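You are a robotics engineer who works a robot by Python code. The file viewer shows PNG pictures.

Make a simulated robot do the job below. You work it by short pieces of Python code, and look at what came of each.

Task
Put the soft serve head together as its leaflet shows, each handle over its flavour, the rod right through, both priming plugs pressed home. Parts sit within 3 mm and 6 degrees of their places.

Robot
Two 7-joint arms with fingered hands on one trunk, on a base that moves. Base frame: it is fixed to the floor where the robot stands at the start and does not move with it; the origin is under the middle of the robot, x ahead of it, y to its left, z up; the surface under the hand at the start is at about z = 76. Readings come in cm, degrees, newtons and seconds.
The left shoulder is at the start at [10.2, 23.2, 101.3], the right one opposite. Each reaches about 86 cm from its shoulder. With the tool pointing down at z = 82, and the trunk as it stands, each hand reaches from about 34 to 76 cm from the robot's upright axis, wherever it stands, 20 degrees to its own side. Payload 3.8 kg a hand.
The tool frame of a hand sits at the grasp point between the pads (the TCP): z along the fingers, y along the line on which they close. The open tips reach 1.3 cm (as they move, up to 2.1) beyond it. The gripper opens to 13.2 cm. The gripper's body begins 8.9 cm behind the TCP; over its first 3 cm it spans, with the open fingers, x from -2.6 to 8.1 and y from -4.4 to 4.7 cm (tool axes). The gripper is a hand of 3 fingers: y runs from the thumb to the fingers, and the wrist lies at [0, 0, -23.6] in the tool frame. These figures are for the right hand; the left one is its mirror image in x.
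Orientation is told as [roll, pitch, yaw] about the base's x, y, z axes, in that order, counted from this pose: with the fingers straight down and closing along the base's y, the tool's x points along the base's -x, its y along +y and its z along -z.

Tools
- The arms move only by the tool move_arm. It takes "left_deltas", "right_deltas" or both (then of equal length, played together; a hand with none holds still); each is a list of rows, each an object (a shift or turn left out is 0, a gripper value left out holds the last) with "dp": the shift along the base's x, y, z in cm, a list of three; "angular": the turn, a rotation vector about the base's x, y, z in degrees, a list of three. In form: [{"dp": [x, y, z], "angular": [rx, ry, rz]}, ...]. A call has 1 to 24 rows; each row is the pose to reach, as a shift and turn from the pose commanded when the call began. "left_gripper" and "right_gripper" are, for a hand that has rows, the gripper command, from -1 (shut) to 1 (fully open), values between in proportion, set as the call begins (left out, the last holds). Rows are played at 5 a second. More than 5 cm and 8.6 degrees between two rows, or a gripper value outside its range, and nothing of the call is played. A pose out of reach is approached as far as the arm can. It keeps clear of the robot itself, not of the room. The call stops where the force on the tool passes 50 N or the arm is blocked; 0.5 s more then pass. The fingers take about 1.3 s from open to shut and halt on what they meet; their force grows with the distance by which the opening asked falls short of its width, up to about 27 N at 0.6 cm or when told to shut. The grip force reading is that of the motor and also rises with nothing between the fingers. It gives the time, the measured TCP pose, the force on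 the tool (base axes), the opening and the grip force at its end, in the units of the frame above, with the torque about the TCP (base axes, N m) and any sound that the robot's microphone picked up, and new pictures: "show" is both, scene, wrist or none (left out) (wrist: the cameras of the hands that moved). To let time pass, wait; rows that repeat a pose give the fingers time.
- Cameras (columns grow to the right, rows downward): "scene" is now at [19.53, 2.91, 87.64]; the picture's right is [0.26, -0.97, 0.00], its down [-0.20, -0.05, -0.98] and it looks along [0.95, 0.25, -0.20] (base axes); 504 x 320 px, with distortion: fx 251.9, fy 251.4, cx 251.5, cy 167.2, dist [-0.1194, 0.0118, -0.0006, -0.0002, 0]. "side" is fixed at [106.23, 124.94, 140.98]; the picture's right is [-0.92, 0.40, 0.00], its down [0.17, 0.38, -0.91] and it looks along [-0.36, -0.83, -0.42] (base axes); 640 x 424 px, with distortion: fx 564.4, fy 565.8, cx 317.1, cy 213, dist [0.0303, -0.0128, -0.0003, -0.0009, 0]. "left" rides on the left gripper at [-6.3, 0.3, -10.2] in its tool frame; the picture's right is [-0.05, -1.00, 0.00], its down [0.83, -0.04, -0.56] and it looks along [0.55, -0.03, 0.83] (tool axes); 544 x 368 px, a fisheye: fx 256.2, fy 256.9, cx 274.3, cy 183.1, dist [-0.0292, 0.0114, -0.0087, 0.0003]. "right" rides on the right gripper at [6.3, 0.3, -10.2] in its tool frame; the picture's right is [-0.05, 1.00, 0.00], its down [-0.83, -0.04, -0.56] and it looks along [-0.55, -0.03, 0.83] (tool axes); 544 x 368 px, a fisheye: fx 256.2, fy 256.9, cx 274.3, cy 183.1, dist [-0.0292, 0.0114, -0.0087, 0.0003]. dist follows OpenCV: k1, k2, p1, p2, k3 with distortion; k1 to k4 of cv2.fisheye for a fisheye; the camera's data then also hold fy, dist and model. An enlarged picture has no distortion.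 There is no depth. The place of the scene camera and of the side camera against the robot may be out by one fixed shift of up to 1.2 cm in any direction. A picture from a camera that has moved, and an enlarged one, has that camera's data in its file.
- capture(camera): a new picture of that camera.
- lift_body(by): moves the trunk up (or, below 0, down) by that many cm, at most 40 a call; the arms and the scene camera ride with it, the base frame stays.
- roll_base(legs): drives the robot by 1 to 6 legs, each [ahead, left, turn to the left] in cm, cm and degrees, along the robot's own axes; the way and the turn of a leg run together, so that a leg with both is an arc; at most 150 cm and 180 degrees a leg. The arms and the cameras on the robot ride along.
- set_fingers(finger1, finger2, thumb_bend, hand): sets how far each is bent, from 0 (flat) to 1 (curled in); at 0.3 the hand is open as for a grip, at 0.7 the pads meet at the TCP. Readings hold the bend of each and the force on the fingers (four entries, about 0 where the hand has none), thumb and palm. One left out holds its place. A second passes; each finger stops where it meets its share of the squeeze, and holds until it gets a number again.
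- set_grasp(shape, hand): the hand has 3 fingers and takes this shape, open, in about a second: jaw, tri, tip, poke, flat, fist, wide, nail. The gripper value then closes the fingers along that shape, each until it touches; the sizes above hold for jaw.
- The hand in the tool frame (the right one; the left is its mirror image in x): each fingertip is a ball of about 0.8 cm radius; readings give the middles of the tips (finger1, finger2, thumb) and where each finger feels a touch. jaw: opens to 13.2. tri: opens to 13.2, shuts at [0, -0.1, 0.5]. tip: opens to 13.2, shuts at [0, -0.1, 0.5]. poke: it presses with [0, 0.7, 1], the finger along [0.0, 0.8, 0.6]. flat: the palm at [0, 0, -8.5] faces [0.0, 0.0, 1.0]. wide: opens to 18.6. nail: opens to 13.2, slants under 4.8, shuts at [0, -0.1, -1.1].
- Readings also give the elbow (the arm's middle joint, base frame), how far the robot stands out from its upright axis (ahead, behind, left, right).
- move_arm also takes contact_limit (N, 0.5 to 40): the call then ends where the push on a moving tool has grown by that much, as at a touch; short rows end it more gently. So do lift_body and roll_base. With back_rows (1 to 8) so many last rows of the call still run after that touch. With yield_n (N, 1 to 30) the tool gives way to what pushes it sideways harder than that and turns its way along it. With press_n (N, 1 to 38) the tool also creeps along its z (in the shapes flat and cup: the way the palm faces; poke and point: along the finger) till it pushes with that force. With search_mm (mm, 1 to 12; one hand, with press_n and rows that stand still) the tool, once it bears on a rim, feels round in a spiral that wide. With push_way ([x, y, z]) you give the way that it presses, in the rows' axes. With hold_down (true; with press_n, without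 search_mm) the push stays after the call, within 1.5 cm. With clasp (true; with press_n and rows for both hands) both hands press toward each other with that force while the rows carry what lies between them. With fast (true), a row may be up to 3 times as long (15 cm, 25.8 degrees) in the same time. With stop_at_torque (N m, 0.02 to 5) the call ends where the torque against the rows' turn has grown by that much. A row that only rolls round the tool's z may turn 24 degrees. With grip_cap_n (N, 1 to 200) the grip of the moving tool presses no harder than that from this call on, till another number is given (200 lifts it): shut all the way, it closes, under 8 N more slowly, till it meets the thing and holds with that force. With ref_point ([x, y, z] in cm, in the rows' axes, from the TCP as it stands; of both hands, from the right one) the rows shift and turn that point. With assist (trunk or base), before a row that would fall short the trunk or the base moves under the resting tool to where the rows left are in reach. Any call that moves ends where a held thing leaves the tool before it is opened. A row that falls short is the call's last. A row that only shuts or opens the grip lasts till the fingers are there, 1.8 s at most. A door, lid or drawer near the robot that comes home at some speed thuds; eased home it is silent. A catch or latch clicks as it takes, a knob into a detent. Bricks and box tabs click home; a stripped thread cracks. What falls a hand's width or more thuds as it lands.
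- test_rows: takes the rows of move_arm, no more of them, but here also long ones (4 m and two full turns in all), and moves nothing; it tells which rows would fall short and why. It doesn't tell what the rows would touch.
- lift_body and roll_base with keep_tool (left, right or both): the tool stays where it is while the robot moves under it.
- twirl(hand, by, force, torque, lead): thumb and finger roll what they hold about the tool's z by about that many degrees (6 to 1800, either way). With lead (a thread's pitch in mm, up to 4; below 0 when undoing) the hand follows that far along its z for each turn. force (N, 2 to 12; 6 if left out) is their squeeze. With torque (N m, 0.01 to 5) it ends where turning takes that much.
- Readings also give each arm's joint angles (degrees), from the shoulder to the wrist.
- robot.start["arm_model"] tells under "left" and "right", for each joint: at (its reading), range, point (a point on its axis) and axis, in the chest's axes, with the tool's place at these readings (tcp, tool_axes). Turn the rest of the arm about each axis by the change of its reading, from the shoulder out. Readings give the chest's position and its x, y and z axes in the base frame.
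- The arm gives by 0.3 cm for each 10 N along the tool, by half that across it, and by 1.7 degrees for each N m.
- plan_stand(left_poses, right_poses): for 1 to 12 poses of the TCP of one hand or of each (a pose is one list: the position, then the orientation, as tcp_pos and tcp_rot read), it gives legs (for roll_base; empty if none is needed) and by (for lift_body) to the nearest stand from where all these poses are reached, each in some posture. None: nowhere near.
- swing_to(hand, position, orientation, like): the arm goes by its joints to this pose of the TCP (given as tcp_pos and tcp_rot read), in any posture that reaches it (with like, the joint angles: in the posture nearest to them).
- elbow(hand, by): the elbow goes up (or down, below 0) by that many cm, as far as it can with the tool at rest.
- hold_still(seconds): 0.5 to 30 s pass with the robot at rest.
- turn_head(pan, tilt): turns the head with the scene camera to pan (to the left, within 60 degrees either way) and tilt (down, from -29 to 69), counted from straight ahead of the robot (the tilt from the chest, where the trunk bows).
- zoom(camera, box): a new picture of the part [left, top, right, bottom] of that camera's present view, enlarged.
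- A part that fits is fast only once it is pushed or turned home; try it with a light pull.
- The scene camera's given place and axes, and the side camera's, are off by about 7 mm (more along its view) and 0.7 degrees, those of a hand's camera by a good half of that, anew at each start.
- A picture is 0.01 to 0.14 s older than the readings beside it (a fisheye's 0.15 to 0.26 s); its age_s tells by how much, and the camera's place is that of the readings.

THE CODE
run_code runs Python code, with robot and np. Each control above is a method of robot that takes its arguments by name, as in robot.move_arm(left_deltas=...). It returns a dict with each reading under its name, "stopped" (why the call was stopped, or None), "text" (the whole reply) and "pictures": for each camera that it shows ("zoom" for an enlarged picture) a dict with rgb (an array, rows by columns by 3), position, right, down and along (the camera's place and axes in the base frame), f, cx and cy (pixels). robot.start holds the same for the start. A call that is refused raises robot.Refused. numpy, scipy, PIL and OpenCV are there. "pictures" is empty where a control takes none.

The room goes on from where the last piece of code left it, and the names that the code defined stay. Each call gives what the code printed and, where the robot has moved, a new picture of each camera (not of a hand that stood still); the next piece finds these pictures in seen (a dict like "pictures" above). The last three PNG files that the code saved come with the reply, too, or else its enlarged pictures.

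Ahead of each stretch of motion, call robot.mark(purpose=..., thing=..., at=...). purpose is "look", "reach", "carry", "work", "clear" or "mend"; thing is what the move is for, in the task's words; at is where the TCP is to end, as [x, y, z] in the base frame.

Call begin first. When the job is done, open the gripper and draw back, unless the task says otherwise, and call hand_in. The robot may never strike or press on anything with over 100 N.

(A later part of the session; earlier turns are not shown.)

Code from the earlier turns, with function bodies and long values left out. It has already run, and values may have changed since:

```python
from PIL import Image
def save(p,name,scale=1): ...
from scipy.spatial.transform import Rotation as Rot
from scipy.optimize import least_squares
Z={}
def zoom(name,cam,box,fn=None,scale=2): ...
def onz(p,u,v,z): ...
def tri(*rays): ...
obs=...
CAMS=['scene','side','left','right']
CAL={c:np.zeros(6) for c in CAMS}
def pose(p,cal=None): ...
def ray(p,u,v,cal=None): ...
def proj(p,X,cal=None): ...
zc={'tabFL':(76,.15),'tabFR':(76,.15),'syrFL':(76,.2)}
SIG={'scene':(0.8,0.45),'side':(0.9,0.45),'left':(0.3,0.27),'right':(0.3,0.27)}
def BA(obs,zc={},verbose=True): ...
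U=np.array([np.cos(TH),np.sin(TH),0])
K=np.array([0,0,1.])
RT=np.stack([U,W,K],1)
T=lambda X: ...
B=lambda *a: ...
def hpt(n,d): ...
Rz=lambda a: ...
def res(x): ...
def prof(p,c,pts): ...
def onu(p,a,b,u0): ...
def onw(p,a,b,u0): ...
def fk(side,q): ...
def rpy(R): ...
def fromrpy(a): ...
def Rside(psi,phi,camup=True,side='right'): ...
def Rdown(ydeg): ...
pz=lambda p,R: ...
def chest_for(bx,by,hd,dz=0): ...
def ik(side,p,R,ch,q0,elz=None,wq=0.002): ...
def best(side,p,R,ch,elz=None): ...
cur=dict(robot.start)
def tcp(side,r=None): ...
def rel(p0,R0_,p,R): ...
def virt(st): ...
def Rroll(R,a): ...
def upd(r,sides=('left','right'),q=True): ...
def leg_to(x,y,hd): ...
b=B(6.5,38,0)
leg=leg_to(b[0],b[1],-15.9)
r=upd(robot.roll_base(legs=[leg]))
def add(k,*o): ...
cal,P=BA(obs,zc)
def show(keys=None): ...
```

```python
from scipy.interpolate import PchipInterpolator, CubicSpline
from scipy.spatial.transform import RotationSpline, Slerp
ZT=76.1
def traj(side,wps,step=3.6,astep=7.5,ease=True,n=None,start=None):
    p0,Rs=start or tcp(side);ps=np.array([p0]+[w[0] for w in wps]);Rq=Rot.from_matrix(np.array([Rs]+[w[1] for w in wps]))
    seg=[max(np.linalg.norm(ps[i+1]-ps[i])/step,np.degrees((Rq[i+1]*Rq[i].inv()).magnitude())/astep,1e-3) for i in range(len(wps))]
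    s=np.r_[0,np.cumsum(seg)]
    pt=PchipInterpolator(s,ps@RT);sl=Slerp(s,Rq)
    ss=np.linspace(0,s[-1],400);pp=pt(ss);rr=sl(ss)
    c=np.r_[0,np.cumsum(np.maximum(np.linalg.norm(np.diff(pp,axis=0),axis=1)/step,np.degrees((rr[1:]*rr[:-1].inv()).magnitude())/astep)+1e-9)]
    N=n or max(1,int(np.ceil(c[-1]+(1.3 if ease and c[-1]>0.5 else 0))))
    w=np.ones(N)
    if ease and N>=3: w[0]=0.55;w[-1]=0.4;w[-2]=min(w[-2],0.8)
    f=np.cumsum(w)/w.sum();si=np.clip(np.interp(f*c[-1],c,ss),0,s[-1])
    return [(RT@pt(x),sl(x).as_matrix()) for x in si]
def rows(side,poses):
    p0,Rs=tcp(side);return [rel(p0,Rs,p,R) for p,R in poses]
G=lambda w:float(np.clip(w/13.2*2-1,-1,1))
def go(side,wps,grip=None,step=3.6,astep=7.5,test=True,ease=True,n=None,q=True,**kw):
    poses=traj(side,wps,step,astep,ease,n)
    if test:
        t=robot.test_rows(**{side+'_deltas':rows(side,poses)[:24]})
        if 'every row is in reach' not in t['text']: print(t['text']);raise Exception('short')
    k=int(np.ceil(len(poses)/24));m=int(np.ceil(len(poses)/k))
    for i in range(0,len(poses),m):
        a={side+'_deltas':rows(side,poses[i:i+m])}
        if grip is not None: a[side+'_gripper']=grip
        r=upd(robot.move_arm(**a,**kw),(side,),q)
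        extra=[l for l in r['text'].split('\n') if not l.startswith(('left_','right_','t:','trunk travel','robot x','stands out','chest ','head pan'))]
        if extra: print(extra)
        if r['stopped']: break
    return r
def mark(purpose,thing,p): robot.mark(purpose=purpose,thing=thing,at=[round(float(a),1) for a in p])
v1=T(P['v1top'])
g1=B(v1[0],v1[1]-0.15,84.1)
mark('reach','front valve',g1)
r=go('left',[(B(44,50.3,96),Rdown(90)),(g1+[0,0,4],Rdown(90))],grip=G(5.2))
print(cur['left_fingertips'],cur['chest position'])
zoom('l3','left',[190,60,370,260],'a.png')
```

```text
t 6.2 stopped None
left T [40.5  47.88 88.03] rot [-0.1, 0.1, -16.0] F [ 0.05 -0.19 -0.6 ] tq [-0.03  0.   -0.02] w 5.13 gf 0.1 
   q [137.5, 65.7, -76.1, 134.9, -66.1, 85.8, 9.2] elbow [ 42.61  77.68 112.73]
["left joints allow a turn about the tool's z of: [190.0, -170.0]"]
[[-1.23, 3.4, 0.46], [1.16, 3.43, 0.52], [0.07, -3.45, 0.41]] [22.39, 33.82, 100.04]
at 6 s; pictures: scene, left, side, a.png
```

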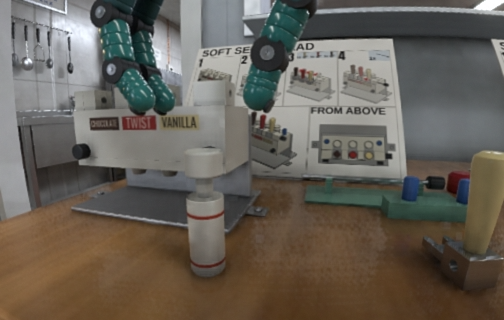

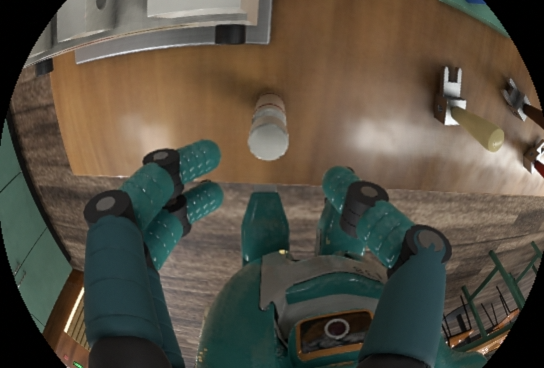

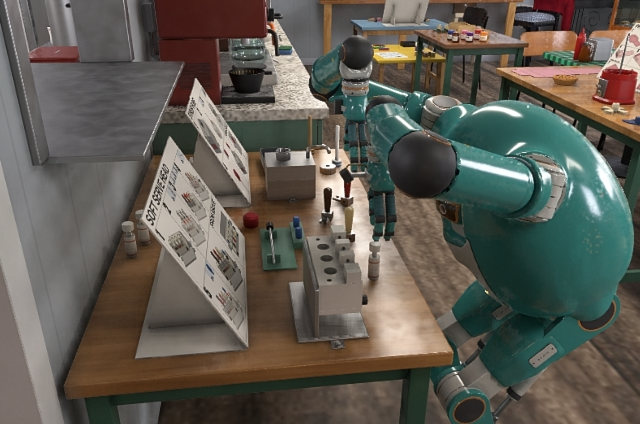

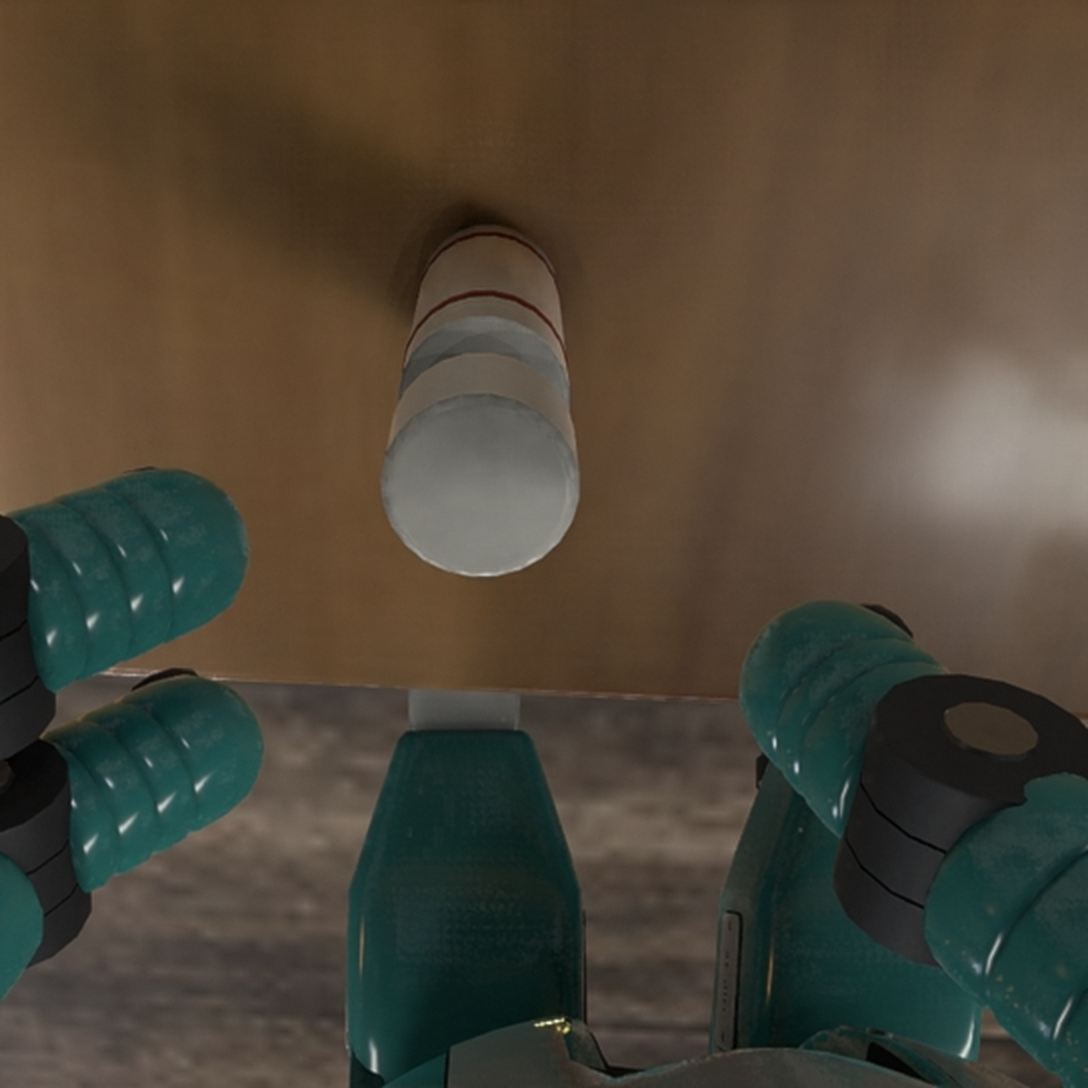

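```python
from PIL import ImageDraw
def circ(c,r,n=K,m=48):
    n=np.array(n,float);n/=np.linalg.norm(n);a=np.cross(n,U if abs(n@U)<.9 else K);a/=np.linalg.norm(a);b=np.cross(n,a);t=np.linspace(0,2*np.pi,m)
    return c+r*(np.outer(np.cos(t),a)+np.outer(np.sin(t),b))
def overlay(p,curves,fn,col=(255,0,255)):
    s=p['scale'];im=Image.fromarray(p['rgb']).resize((p['rgb'].shape[1]*s,p['rgb'].shape[0]*s),Image.LANCZOS);d=ImageDraw.Draw(im)
    for c in curves:
        q=proj(p,c)
        if len(q)==1: x,y=q[0];d.line([x-4,y,x+4,y],fill=col);d.line([x,y-4,x,y+4],fill=col)
        else: d.line([tuple(a) for a in q],fill=col)
    im.save(fn)
def tipballs(side,p):
    a,R=tcp(side);o,_=pose(p);return [circ(a+R@t,0.8,a+R@t-o) for t in np.array(cur[side+'_fingertips'])]
def valve(top,ax=K): return [circ(top,1.1,ax),circ(top-0.12*ax,1.2,ax),circ(top-1.35*ax,1.2,ax),circ(top-2.95*ax,1.2,ax),circ(top-8.1*ax,1.2,ax)]
zoom('sc3','scene',[90,0,330,170])
overlay(Z['l3'],tipballs('left',Z['l3'])+valve(P['v1top']),'a.png')
overlay(Z['sc3'],tipballs('left',Z['sc3'])+valve(P['v1top']),'b.png')
print(T(onz(Z['l3'],481,488,84.46)))
```

```text
[40.77 48.13 84.46]
at 6 s; pictures: a.png, b.png
```

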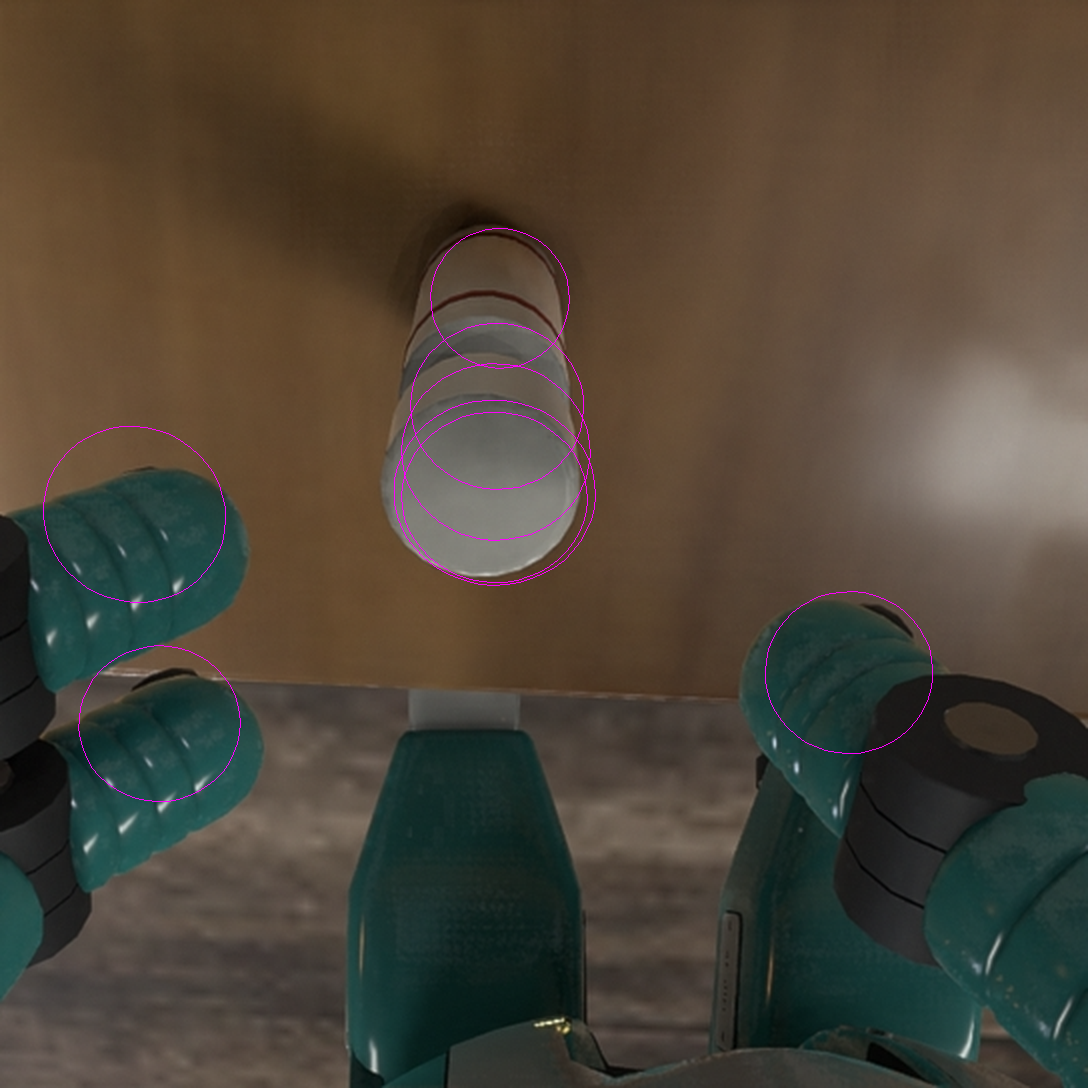

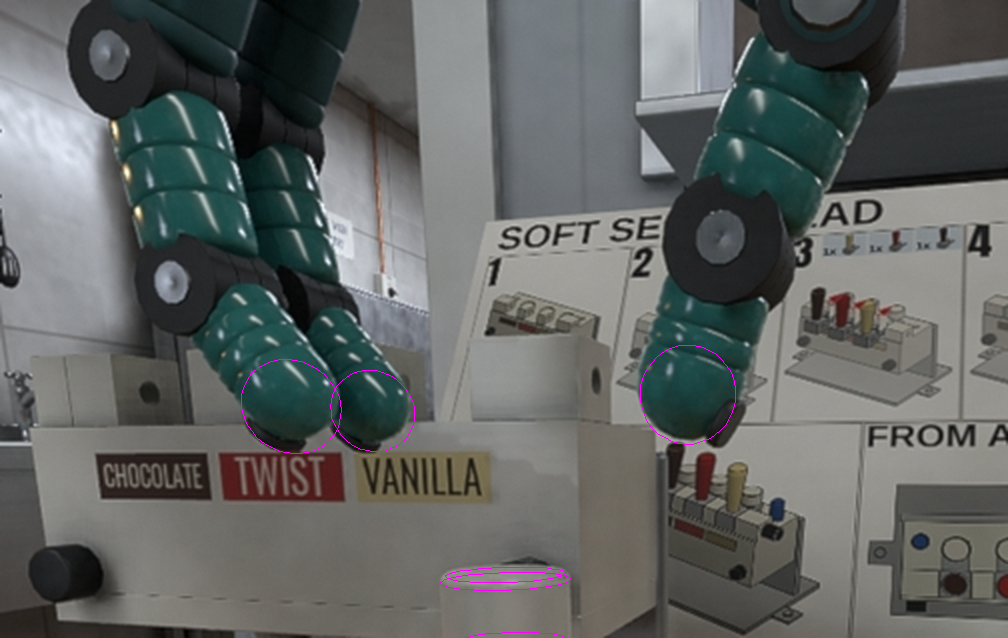

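```python
r=robot.capture(camera='left');print(r['text'])
zoom('l3','left',[190,60,370,260])
overlay(Z['l3'],tipballs('left',Z['l3'])+valve(P['v1top']),'a.png')
print(Z['l3']['position'],Z['l3']['age_s'])
a,R=tcp('left');print(R.T@(Z['l3']['position']-a))
```

```text
taken
[58.23 33.61 98.3 ] 0.226
[ -6.36   0.32 -10.28]
at 6 s; pictures: a.png
```

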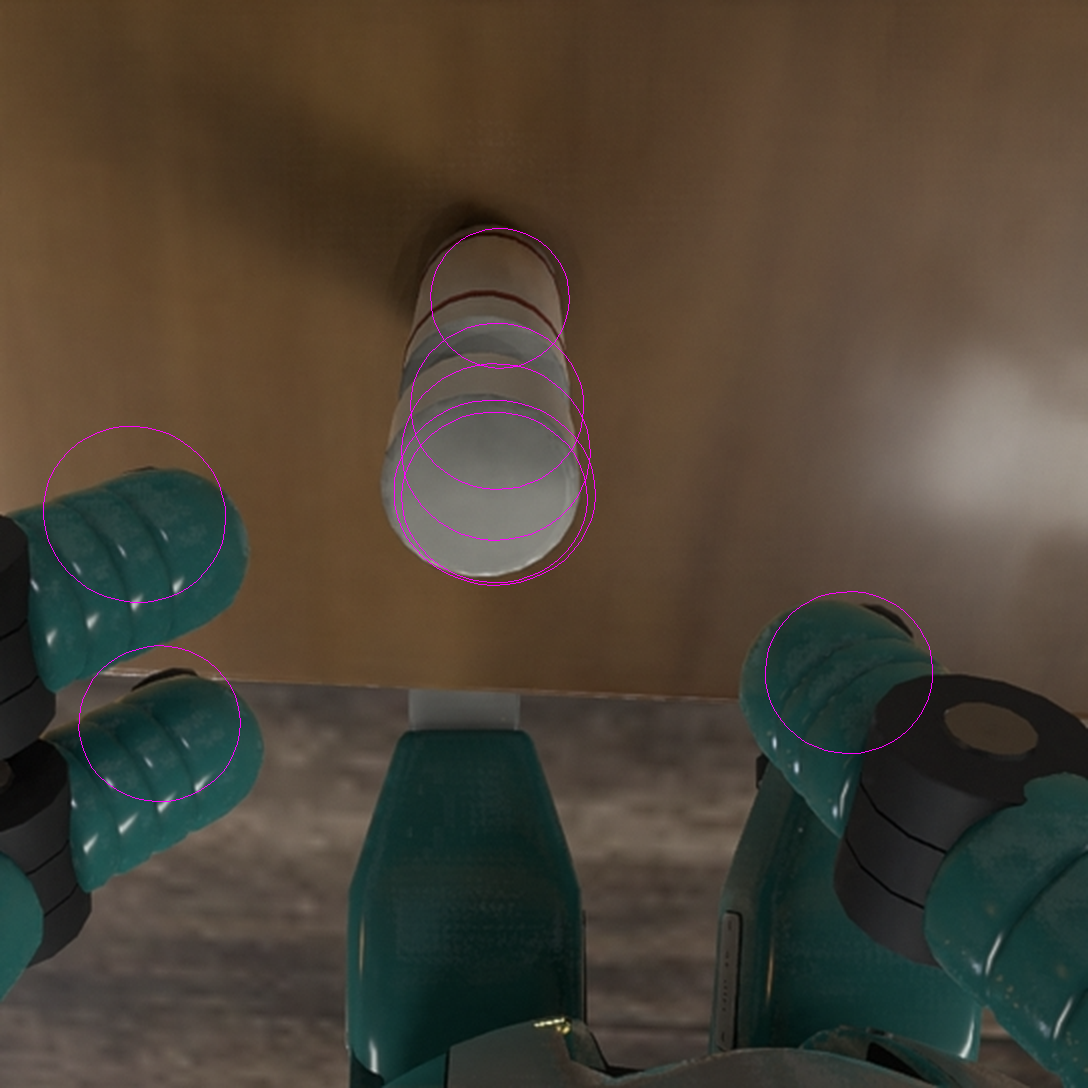

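```python
from scipy.sparse import lil_matrix
fixed=[]  # (pic,X,u,v,sigma_px)
def addtips(side,pic,uvs,sig=5):
    a,R=tcp(side)
    for t,uv in zip(np.array(cur[side+'_fingertips']),uvs):
        if uv: fixed.append((pic,a+R@t,uv[0],uv[1],sig))
addtips('left','l3',[(168,549),(193,747),(818,677)],7);addtips('left','sc3',[(370,410),(287,403),(685,393)],4)
add('v1top',('l3',481,488),('sc3',505,579))
zoom('l3b','left',[340,0,544,200],'a.png');zoom('l3c','left',[0,0,300,190],'b.png')
```

```text
at 6 s; pictures: a.png, b.png
```

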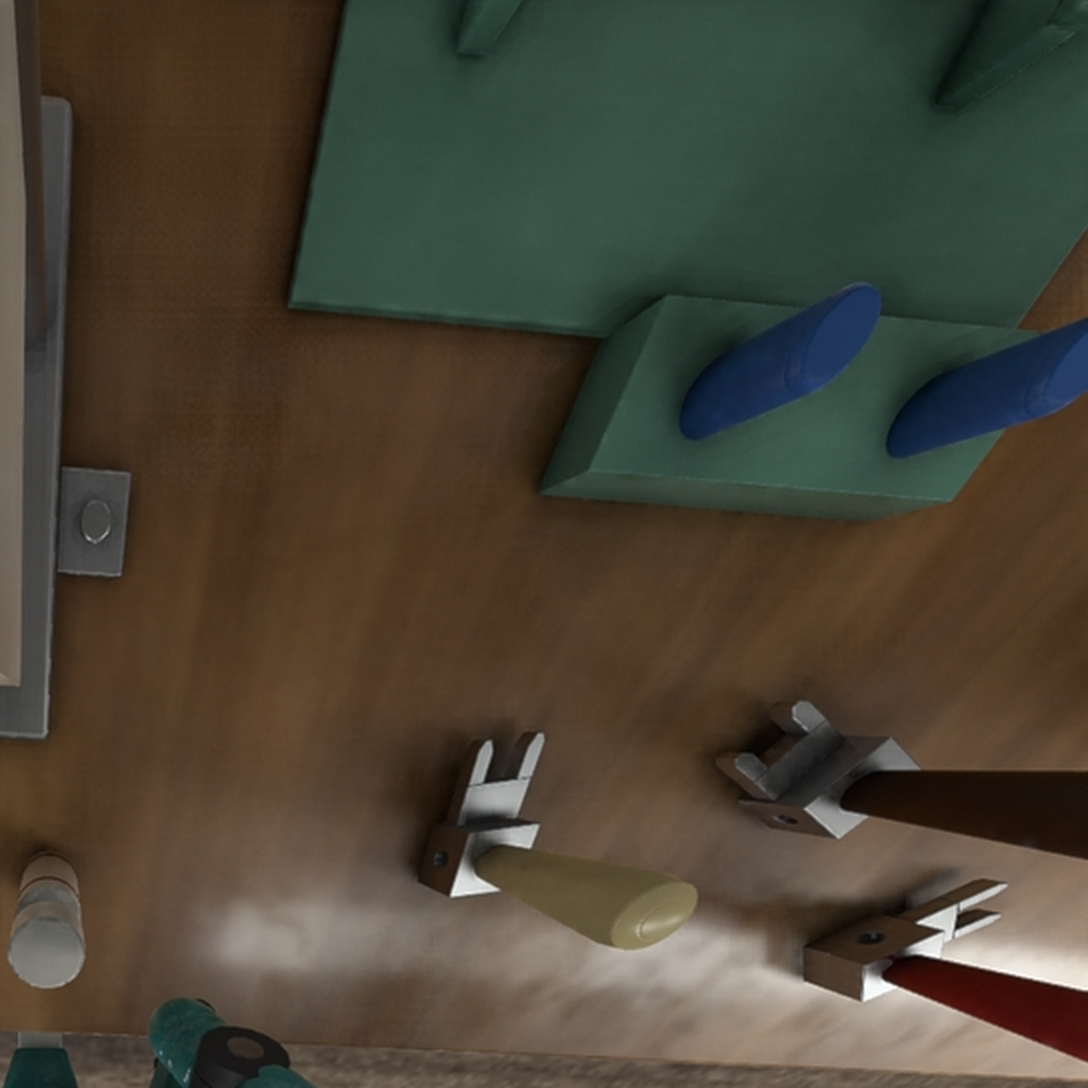

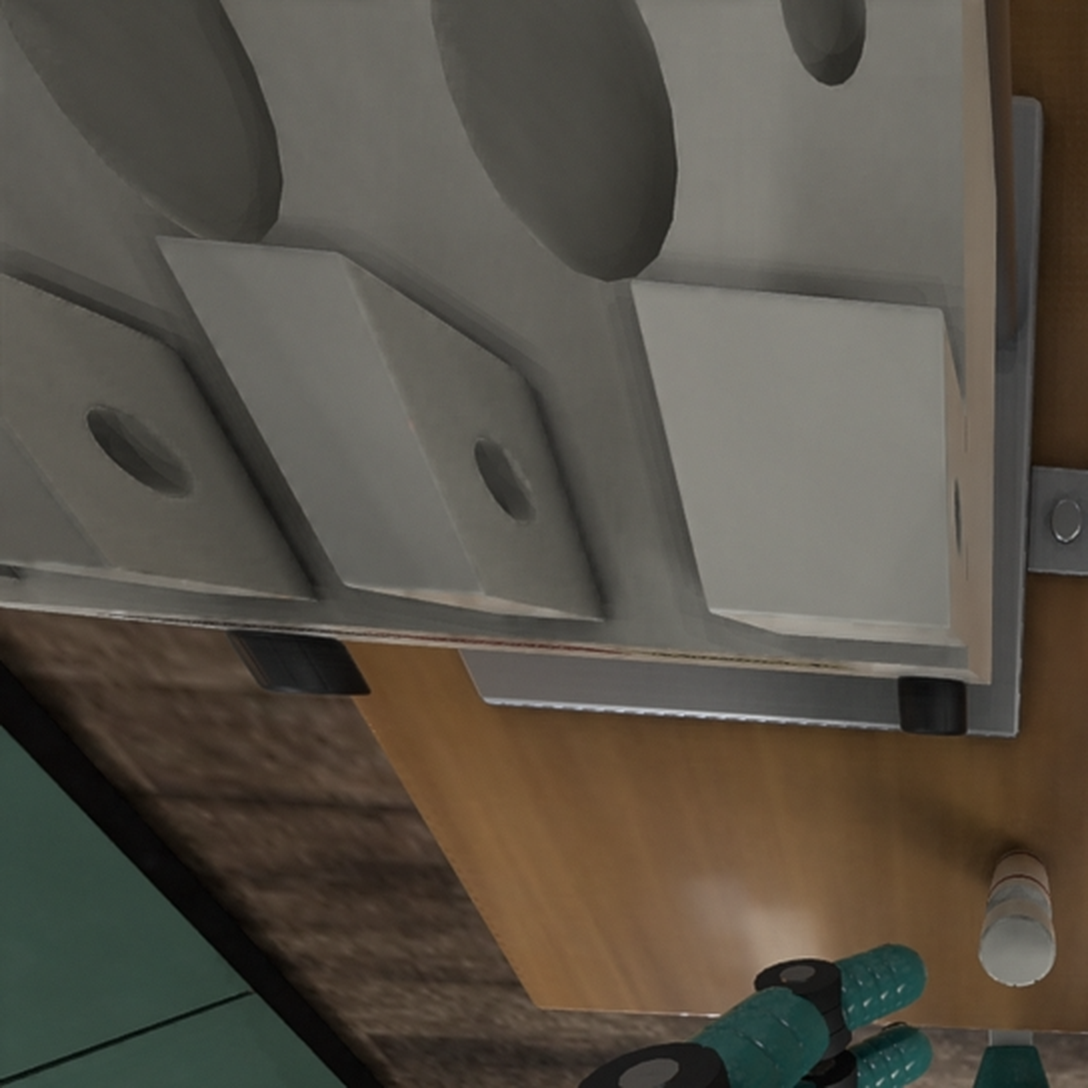

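```python
add('lug1TLR',('l3c',631,280));add('lug1TLF',('l3c',711,611));add('lugTRR',('l3c',942,309));add('lugTRF',('l3c',949,626));add('lug2TLR',('l3c',157,236));add('lug2TRR',('l3c',340,253));add('lug2TLF',('l3c',345,584));add('rh2',('l3c',504,481));add('rh3',('l3c',142,454))
add('screwH',('l3b',95,520));add('blkRL',('l3b',666,295));add('blkFL',('l3b',589,470));add('blkFR',('l3b',951,503));add('y_rtl',('l3b',450,896));add('b_rtl',('l3b',839,838));add('b_ftr',('l3b',889,737));add('yel',('l3b',665,917));add('tabFL',('l3c',536,1008))
def pkey(p): return (p['cam'],)+tuple(np.round(p['position'],2))+tuple(np.round(p['along'],3))
NUIS={}
def pose(p,cal=None,nu=None):
    c=(cal or CAL)[p['cam']]+(NUIS if nu is None else nu).get(pkey(p),0)
    if 'R' not in p:
        R=np.stack([p['right'],p['down'],p['along']],1).astype(float);U_,_,Vt=np.linalg.svd(R);p['R']=U_@Vt
    R=p['R'];return np.array(p['position'])+R@c[:3], R@Rot.from_rotvec(np.radians(c[3:])).as_matrix()
def BA(obs,zc={},sn=(0.04,0.06)):
    keys=[k for k in obs if len(obs[k])>1]
    X0=np.array([tri(*[ray(Z[n],u,w) for n,u,w in obs[k]])[0] for k in keys])
    O=[(n,i,u,v,None,2.0) for i,k in enumerate(keys) for n,u,v in obs[k]]+[(n,-1,u,v,X,s) for n,X,u,v,s in fixed]
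    for o in O: pose(Z[o[0]])
    grp=sorted({pkey(Z[o[0]]) for o in O if o[0] and Z[o[0]]['cam']!='side'});gi={g:i for i,g in enumerate(grp)};ng=len(grp)
    ci=np.array([CAMS.index(Z[o[0]]['cam']) for o in O]);g=np.array([gi.get(pkey(Z[o[0]]),ng) for o in O]);pi=np.array([o[1] for o in O])
    Rm=np.array([Z[o[0]]['R'] for o in O]);pos=np.array([Z[o[0]]['position'] for o in O]);f=np.array([Z[o[0]]['f'] for o in O]);sc=np.array([Z[o[0]]['scale'] for o in O])
    c0=np.array([[Z[o[0]]['cx'],Z[o[0]]['cy']] for o in O]);uv=np.array([o[2:4] for o in O],float);XF=np.array([o[4] if o[4] is not None else np.zeros(3) for o in O]);sg=np.array([o[5] for o in O])
    # wide-angle enlargements stretch: weigh by the local scale
    m=(((uv+.5)/sc[:,None]-.5-c0)/f[:,None]);sg=sg*np.where(pi>=0,np.maximum(1,np.sqrt(1+(m**2).sum(1))*0.8)*np.maximum(1,f/900),1)
    sig=np.array([[SIG[c][0]]*3+[SIG[c][1]]*3 for c in CAMS]);zi=[(keys.index(k),)+zc[k] for k in zc]
    def res(x):
        C=x[:24].reshape(4,6);N=np.r_[x[24:24+6*ng],np.zeros(6)].reshape(-1,6);X=x[24+6*ng:].reshape(-1,3)
        c=C[ci]+N[g];Xo=np.where((pi>=0)[:,None],X[pi],XF)
        Y=np.einsum('nij,ni->nj',Rm,Xo-pos)-c[:,:3];Y=Rot.from_rotvec(-np.radians(c[:,3:])).apply(Y)
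        q=(Y[:,:2]/Y[:,2:]*f[:,None]+c0+.5)*sc[:,None]-.5
        return np.r_[((q-uv)/sg[:,None]).ravel(),(C/sig).ravel(),(N[:-1]/np.array([sn[0]]*3+[sn[1]]*3)).ravel(),[(X[i,2]-z)/s for i,z,s in zi]]
    s=least_squares(res,np.r_[np.concatenate([CAL[c] for c in CAMS]),np.zeros(6*ng),X0.ravel()],loss='soft_l1',f_scale=1.5,x_scale='jac',max_nfev=60)
    CAL.update({c:s.x[6*i:6*i+6] for i,c in enumerate(CAMS)});NUIS.clear();NUIS.update({k:s.x[24+6*i:30+6*i] for k,i in gi.items()})
    P.update(dict(zip(keys,s.x[24+6*ng:].reshape(-1,3))));print(CAL,'rms',np.sqrt((s.fun[:2*len(O)]**2).mean()).round(2))
zc={'tabFL':(76,.3),'tabFR':(76,.3),'syrFL':(76,.3)}
BA(obs,zc);show(['v1top','hC','hT','hV','pL','pR','rodhole','rh4','lug1TLR','lug2TRR','yel','brn','red','vA','vB','plL','plR','tabFL'])
for n,X,u,v,s in fixed: print(n,proj(Z[n],X)[0]-[u,v])
for k,v in NUIS.items(): print(k[:4],v)
```

```text
{'scene': array([0.17, 0.9 , 0.53, 0.52, 0.43, 0.24]), 'side': array([ 0.1 ,  0.47, -0.13, -0.54,  0.54, -0.09]), 'left': array([ 0.04, -0.47,  0.05,  0.22, -0.04,  0.13]), 'right': array([ 0.51,  0.23, -0.06, -0.22, -0.73,  0.02])} rms 0.55
v1top [41.04 48.19 84.43] [0.7, 1.5, 5.5, 2.2, 1.9, 1.6, 0.5, 2.3]
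hC [53.   62.9  87.69] [0.9, 3.6, 0.4]
hT [52.95 58.32 87.69] [0.6, 2.7, 0.3]
hV [52.9  53.71 87.69] [0.5, 2.6, 0.3]
pL [53.69 66.   87.69] [1.0, 1.4, 0.3]
pR [53.53 50.62 87.67] [0.4, 0.7, 0.2]
rodhole [49.44 49.19 88.76] [0.9, 1.1, 0.4, 2.2]
rh4 [49.58 64.4  88.76] [0.0, 0.2]
lug1TLR [50.7  52.35 89.8 ] [1.7, 2.3, 2.4, 1.4]
lug2TRR [50.72 55.15 89.84] [2.1, 2.8, 0.6, 0.4, 0.6]
yel [43.11 30.45 84.73] [4.2, 1.1, 1.5, 2.1, 0.9]
brn [46.24 18.13 84.73] [2.9, 0.7, 0.8, 3.4]
red [39.2   9.29 84.77] [0.4, 1.8, 2.2]
vA [91.43 25.79 84.44] [1.1, 0.1, 4.5, 0.8]
vB [93.51 31.67 84.46] [0.9, 0.8, 1.2]
plL [55.19 30.8  80.34] [2.5, 1.1, 3.3, 1.5]
plR [55.12 24.82 80.34] [1.6, 0.8, 3.5, 1.9]
tabFL [32.79 73.86 76.04] [0.9, 0.8, 0.5, 0.5, 0.7]
l3 [-14.62  -4.83]
l3 [-16.35  -3.38]
l3 [24.86 13.91]
sc3 [-0.42  0.47]
sc3 [-0.68  2.79]
sc3 [7.6  1.33]
('left', np.float64(56.71), np.float64(20.82), np.float64(114.23)) [ 0.    0.01  0.08 -0.02  0.01 -0.01]
('left', np.float64(58.23), np.float64(33.61), np.float64(98.3)) [ 0.04  0.04 -0.05 -0.02  0.02  0.03]
('left', np.float64(77.18), np.float64(39.63), np.float64(114.22)) [-0.04 -0.07 -0.01  0.07 -0.04 -0.02]
('right', np.float64(28.71), np.float64(-12.24), np.float64(106.07)) [-0.01  0.02  0.   -0.04 -0.03  0.01]
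('right', np.float64(41.26), np.float64(15.39), np.float64(106.17)) [ 0.02 -0.02 -0.01  0.03  0.01 -0.01]
('scene', np.float64(19.53), np.float64(2.91), np.float64(87.64)) [ 0.01  0.01  0.   -0.    0.01 -0.  ]
('scene', np.float64(36.51), np.float64(32.67), np.float64(87.65)) [-0.02  0.    0.    0.   -0.    0.  ]
('scene', np.float64(36.54), np.float64(32.73), np.float64(87.52)) [ 0.01 -0.01 -0.    0.01  0.    0.  ]
at 6 s; pictures: none, as the robot has not moved
```

```python
g1=B(40.95,47.99,84.2)
mark('reach','front valve',g1)
r=go('left',[(g1,Rdown(90))],step=1.6)
def grip(side,g,cap=None,n=1,**kw):
    a={side+'_deltas':[{'dp':[0,0,0]}]*n,side+'_gripper':g}
    if cap: a['grip_cap_n']=cap
    r=upd(robot.move_arm(**a,**kw),(side,));print(cur[side+'_fingertips'],cur[side+'_finger forces'])
    extra=[l for l in r['text'].split('\n') if not l.startswith(('left_','right_','t:','trunk travel','robot x','stands out','chest ','head pan'))]
    print(extra);return r
grip('left',-1,16)
zoom('l4','left',[200,100,350,250],'a.png');zoom('sc4','scene',[130,110,290,290],'b.png')
```

```text
t 7.3 stopped None
left T [41.1 47.9 84.2] rot [0.1, -0.2, -15.6] F [-0.84 -0.34 -0.1 ] tq [-0.02 -0.01  0.  ] w 5.21 gf 0.3 
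   q [133.6, 64.5, -80.0, 136.2, -73.1, 82.7, 10.3] elbow [ 43.46  77.35 110.9 ]
["left joints allow a turn about the tool's z of: [190.0, -170.0]"]
t 9.2 stopped None
left T [41.11 47.93 84.21] rot [0.1, -0.2, -15.6] F [0.56 0.58 0.4 ] tq [-0.01 -0.   -0.01] w 1.56 gf 11.2 
   q [133.6, 64.6, -79.9, 136.2, -73.1, 82.7, 10.3] elbow [ 43.46  77.35 110.9 ]
[[-1.21, 1.42, 0.54], [1.17, 1.77, 0.42], [-0.03, -1.56, 0.38]] [3.3, 5.1, 0.0, 0.0, 8.0, 0.0]
["left joints allow a turn about the tool's z of: [190.0, -170.0]"]
at 9 s; pictures: scene, left, side, a.png, b.png
```

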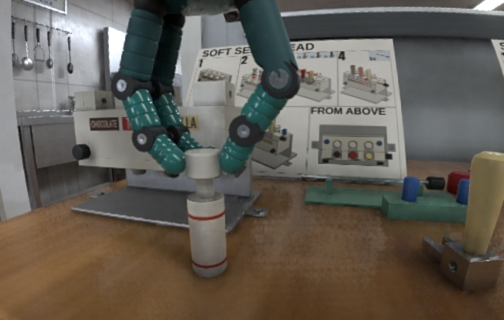

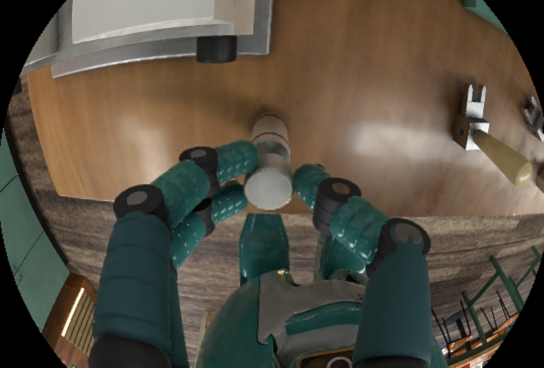

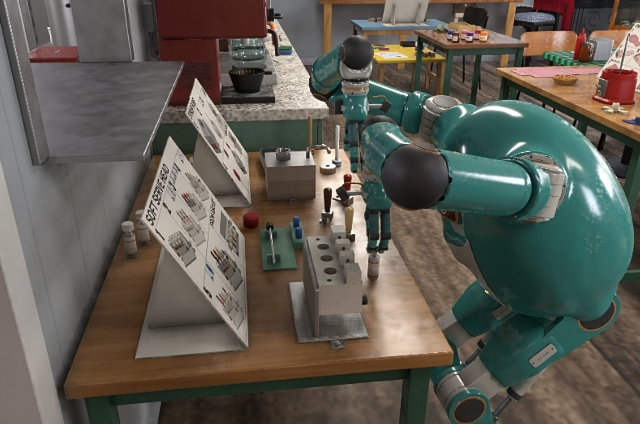

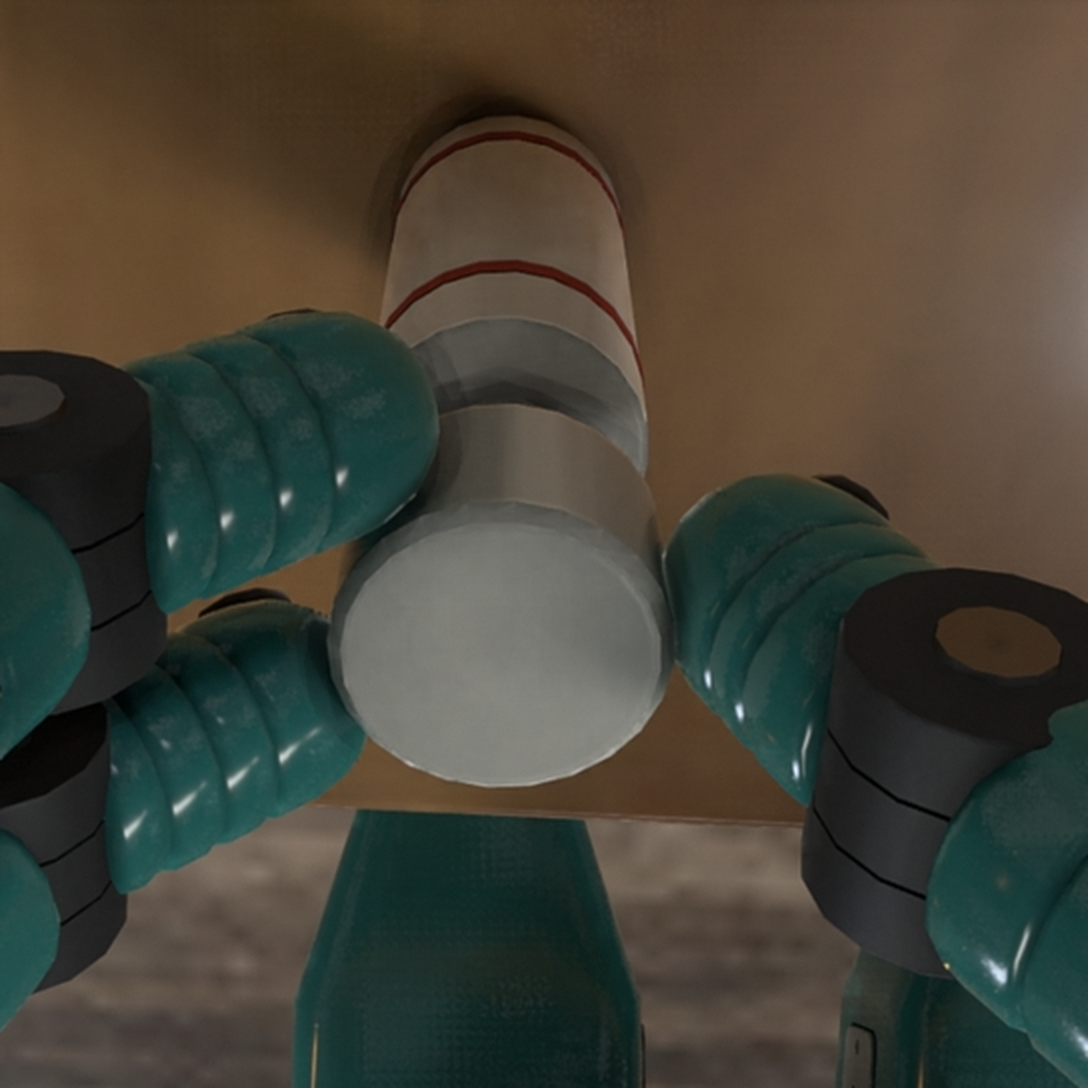

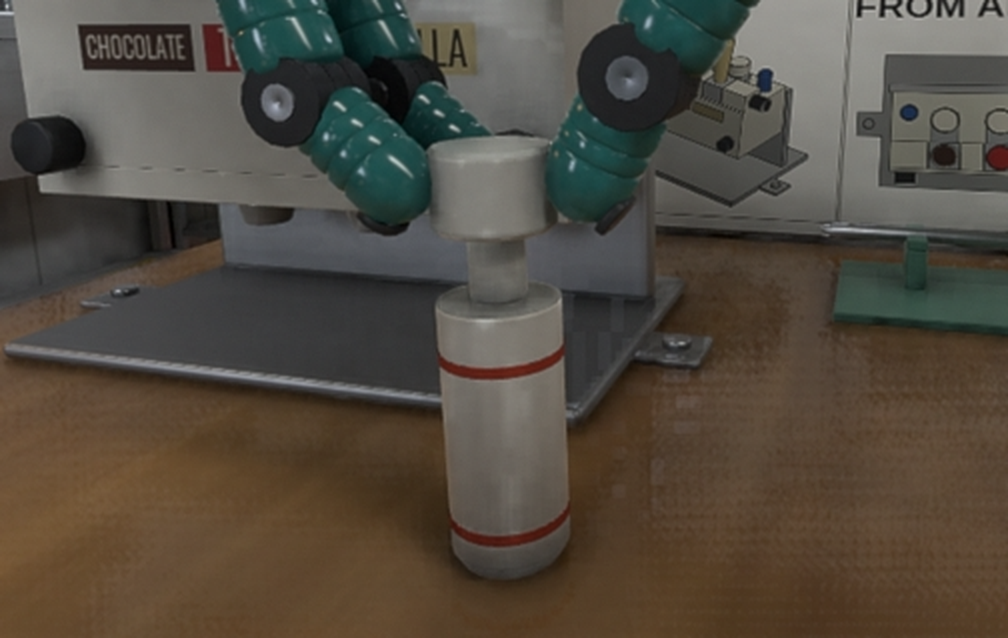

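```python
off=np.array([0.15,0.25,0])
Ri=Rdown(0);hov=np.r_[P['hC'][:2],96.9]-Ri@off
mark('carry','valve into the chocolate bore',hov-[0,0,6.3])
r=go('left',[(B(41.3,48.6,93),Rdown(80)),(B(43.5,54,99.6),Rdown(45)),(B(51,61.5,99.6),Rdown(6)),(hov,Ri)])
print(cur['left_fingertips'],cur['left_finger forces'],cur['chest position'])
zoom('l5','left',[190,40,370,220],'a.png');zoom('sc5','scene',[60,10,220,130],'b.png');zoom('sd5','side',[290,200,380,290],'c.png')
```

```text
t 11.1 stopped stopped in row 8 (left hand): the held thing left the tool; the commanded pose is now the measured one
left T [42.46 51.24 98.19] rot [0.1, -0.2, -46.3] F [ 0.22 -0.04  0.1 ] tq [ 0.02 -0.03 -0.02] w 0.0 gf 5.5 
   q [141.9, 71.9, -65.7, 124.3, -54.3, 100.1, -30.7] elbow [ 39.93  80.14 114.78]
["left joints allow a turn about the tool's z of: [150.0, -210.0]", 'heard: thud', 'stopped in row 8 (left hand): the held thing left the tool; the commanded pose is now the measured one']
[[-1.23, 0.77, 0.55], [1.27, 0.8, 0.5], [-0.02, -0.69, 0.37]] [0.0, 0.0, 0.1, 0.0, 0.0, 0.0] [22.29, 33.77, 100.01]
at 12 s; pictures: scene, left, side, a.png, b.png, c.png
```

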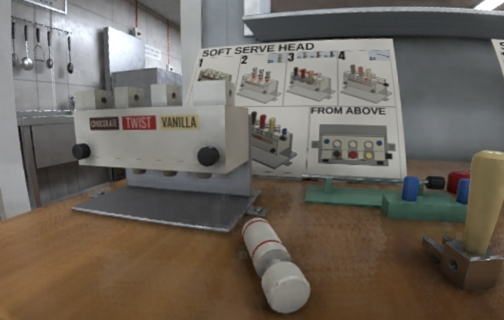

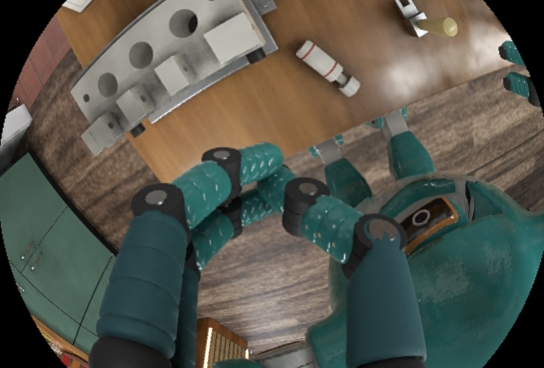

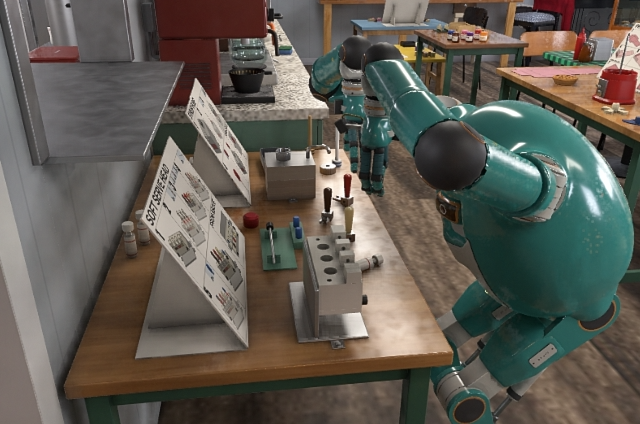

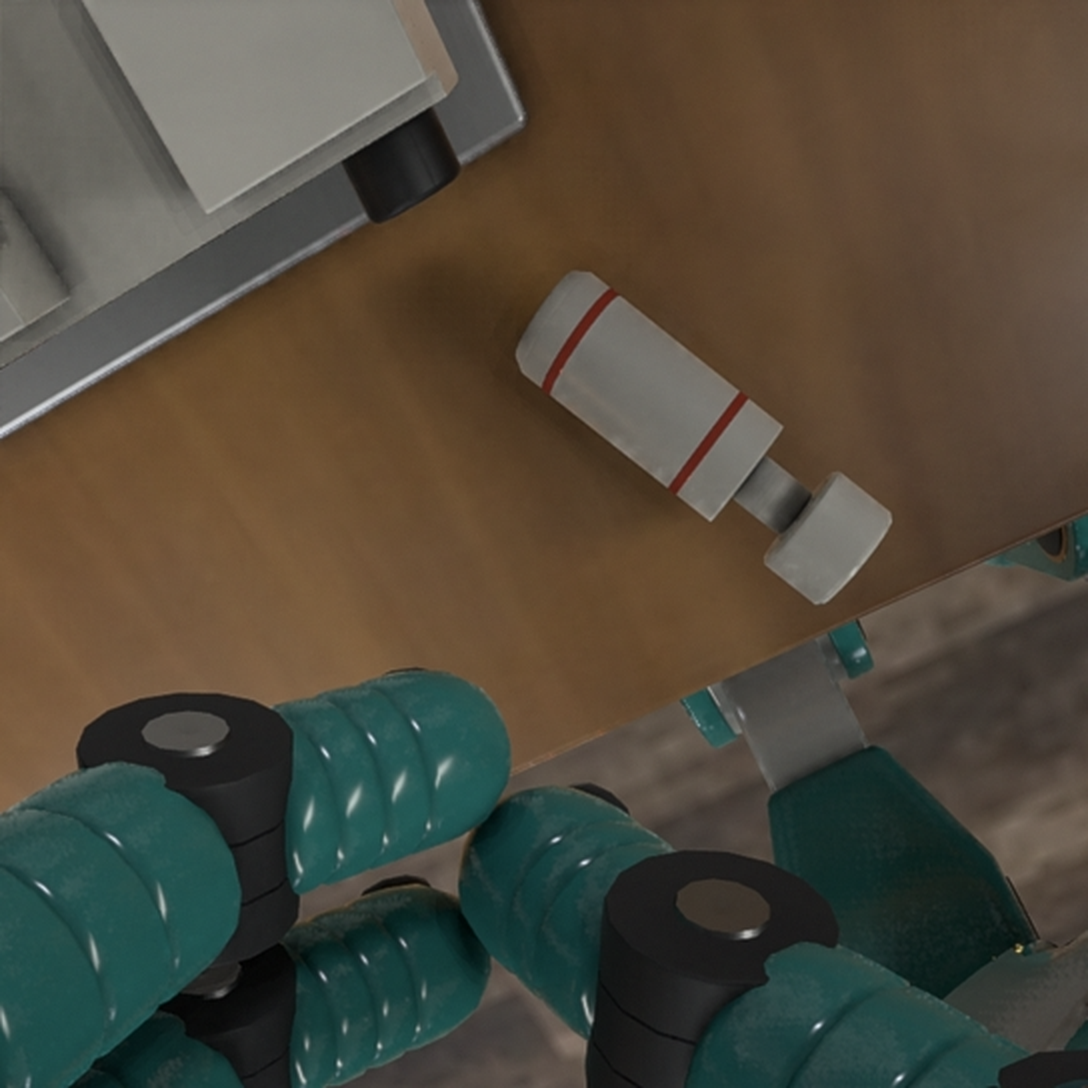

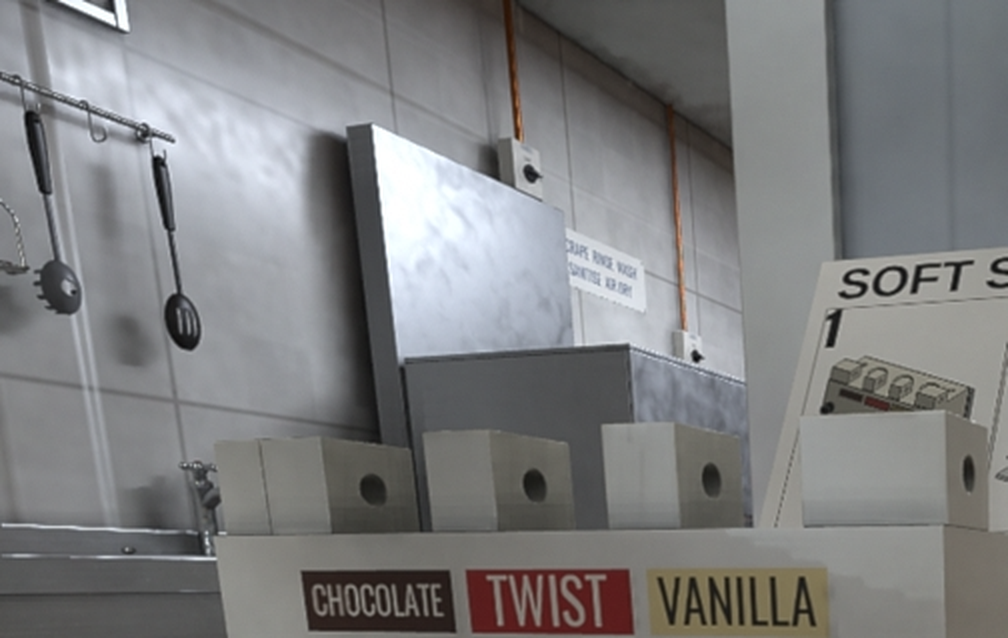

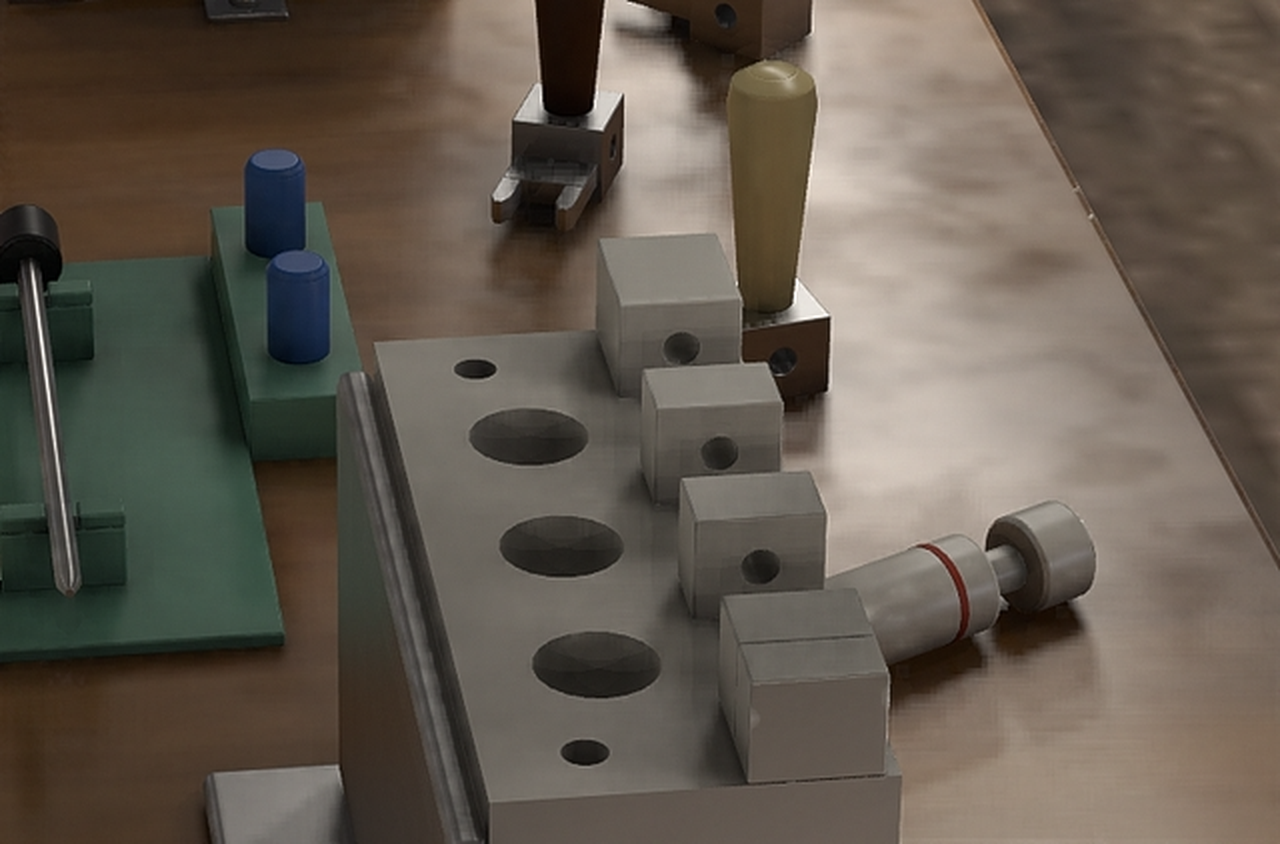

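```python
zoom('l5b','left',[270,10,390,130],'a.png');zoom('sc5b','scene',[220,200,330,320],'b.png');zoom('r5','right',[400,30,520,150],'c.png')
print(T(onz(Z['l5'],546,310,77.25)),T(onz(Z['l5'],858,563,77.25)))
```

```text
[43.25 49.6  77.25] [34.58 45.43 77.25]
at 12 s; pictures: a.png, b.png, c.png
```

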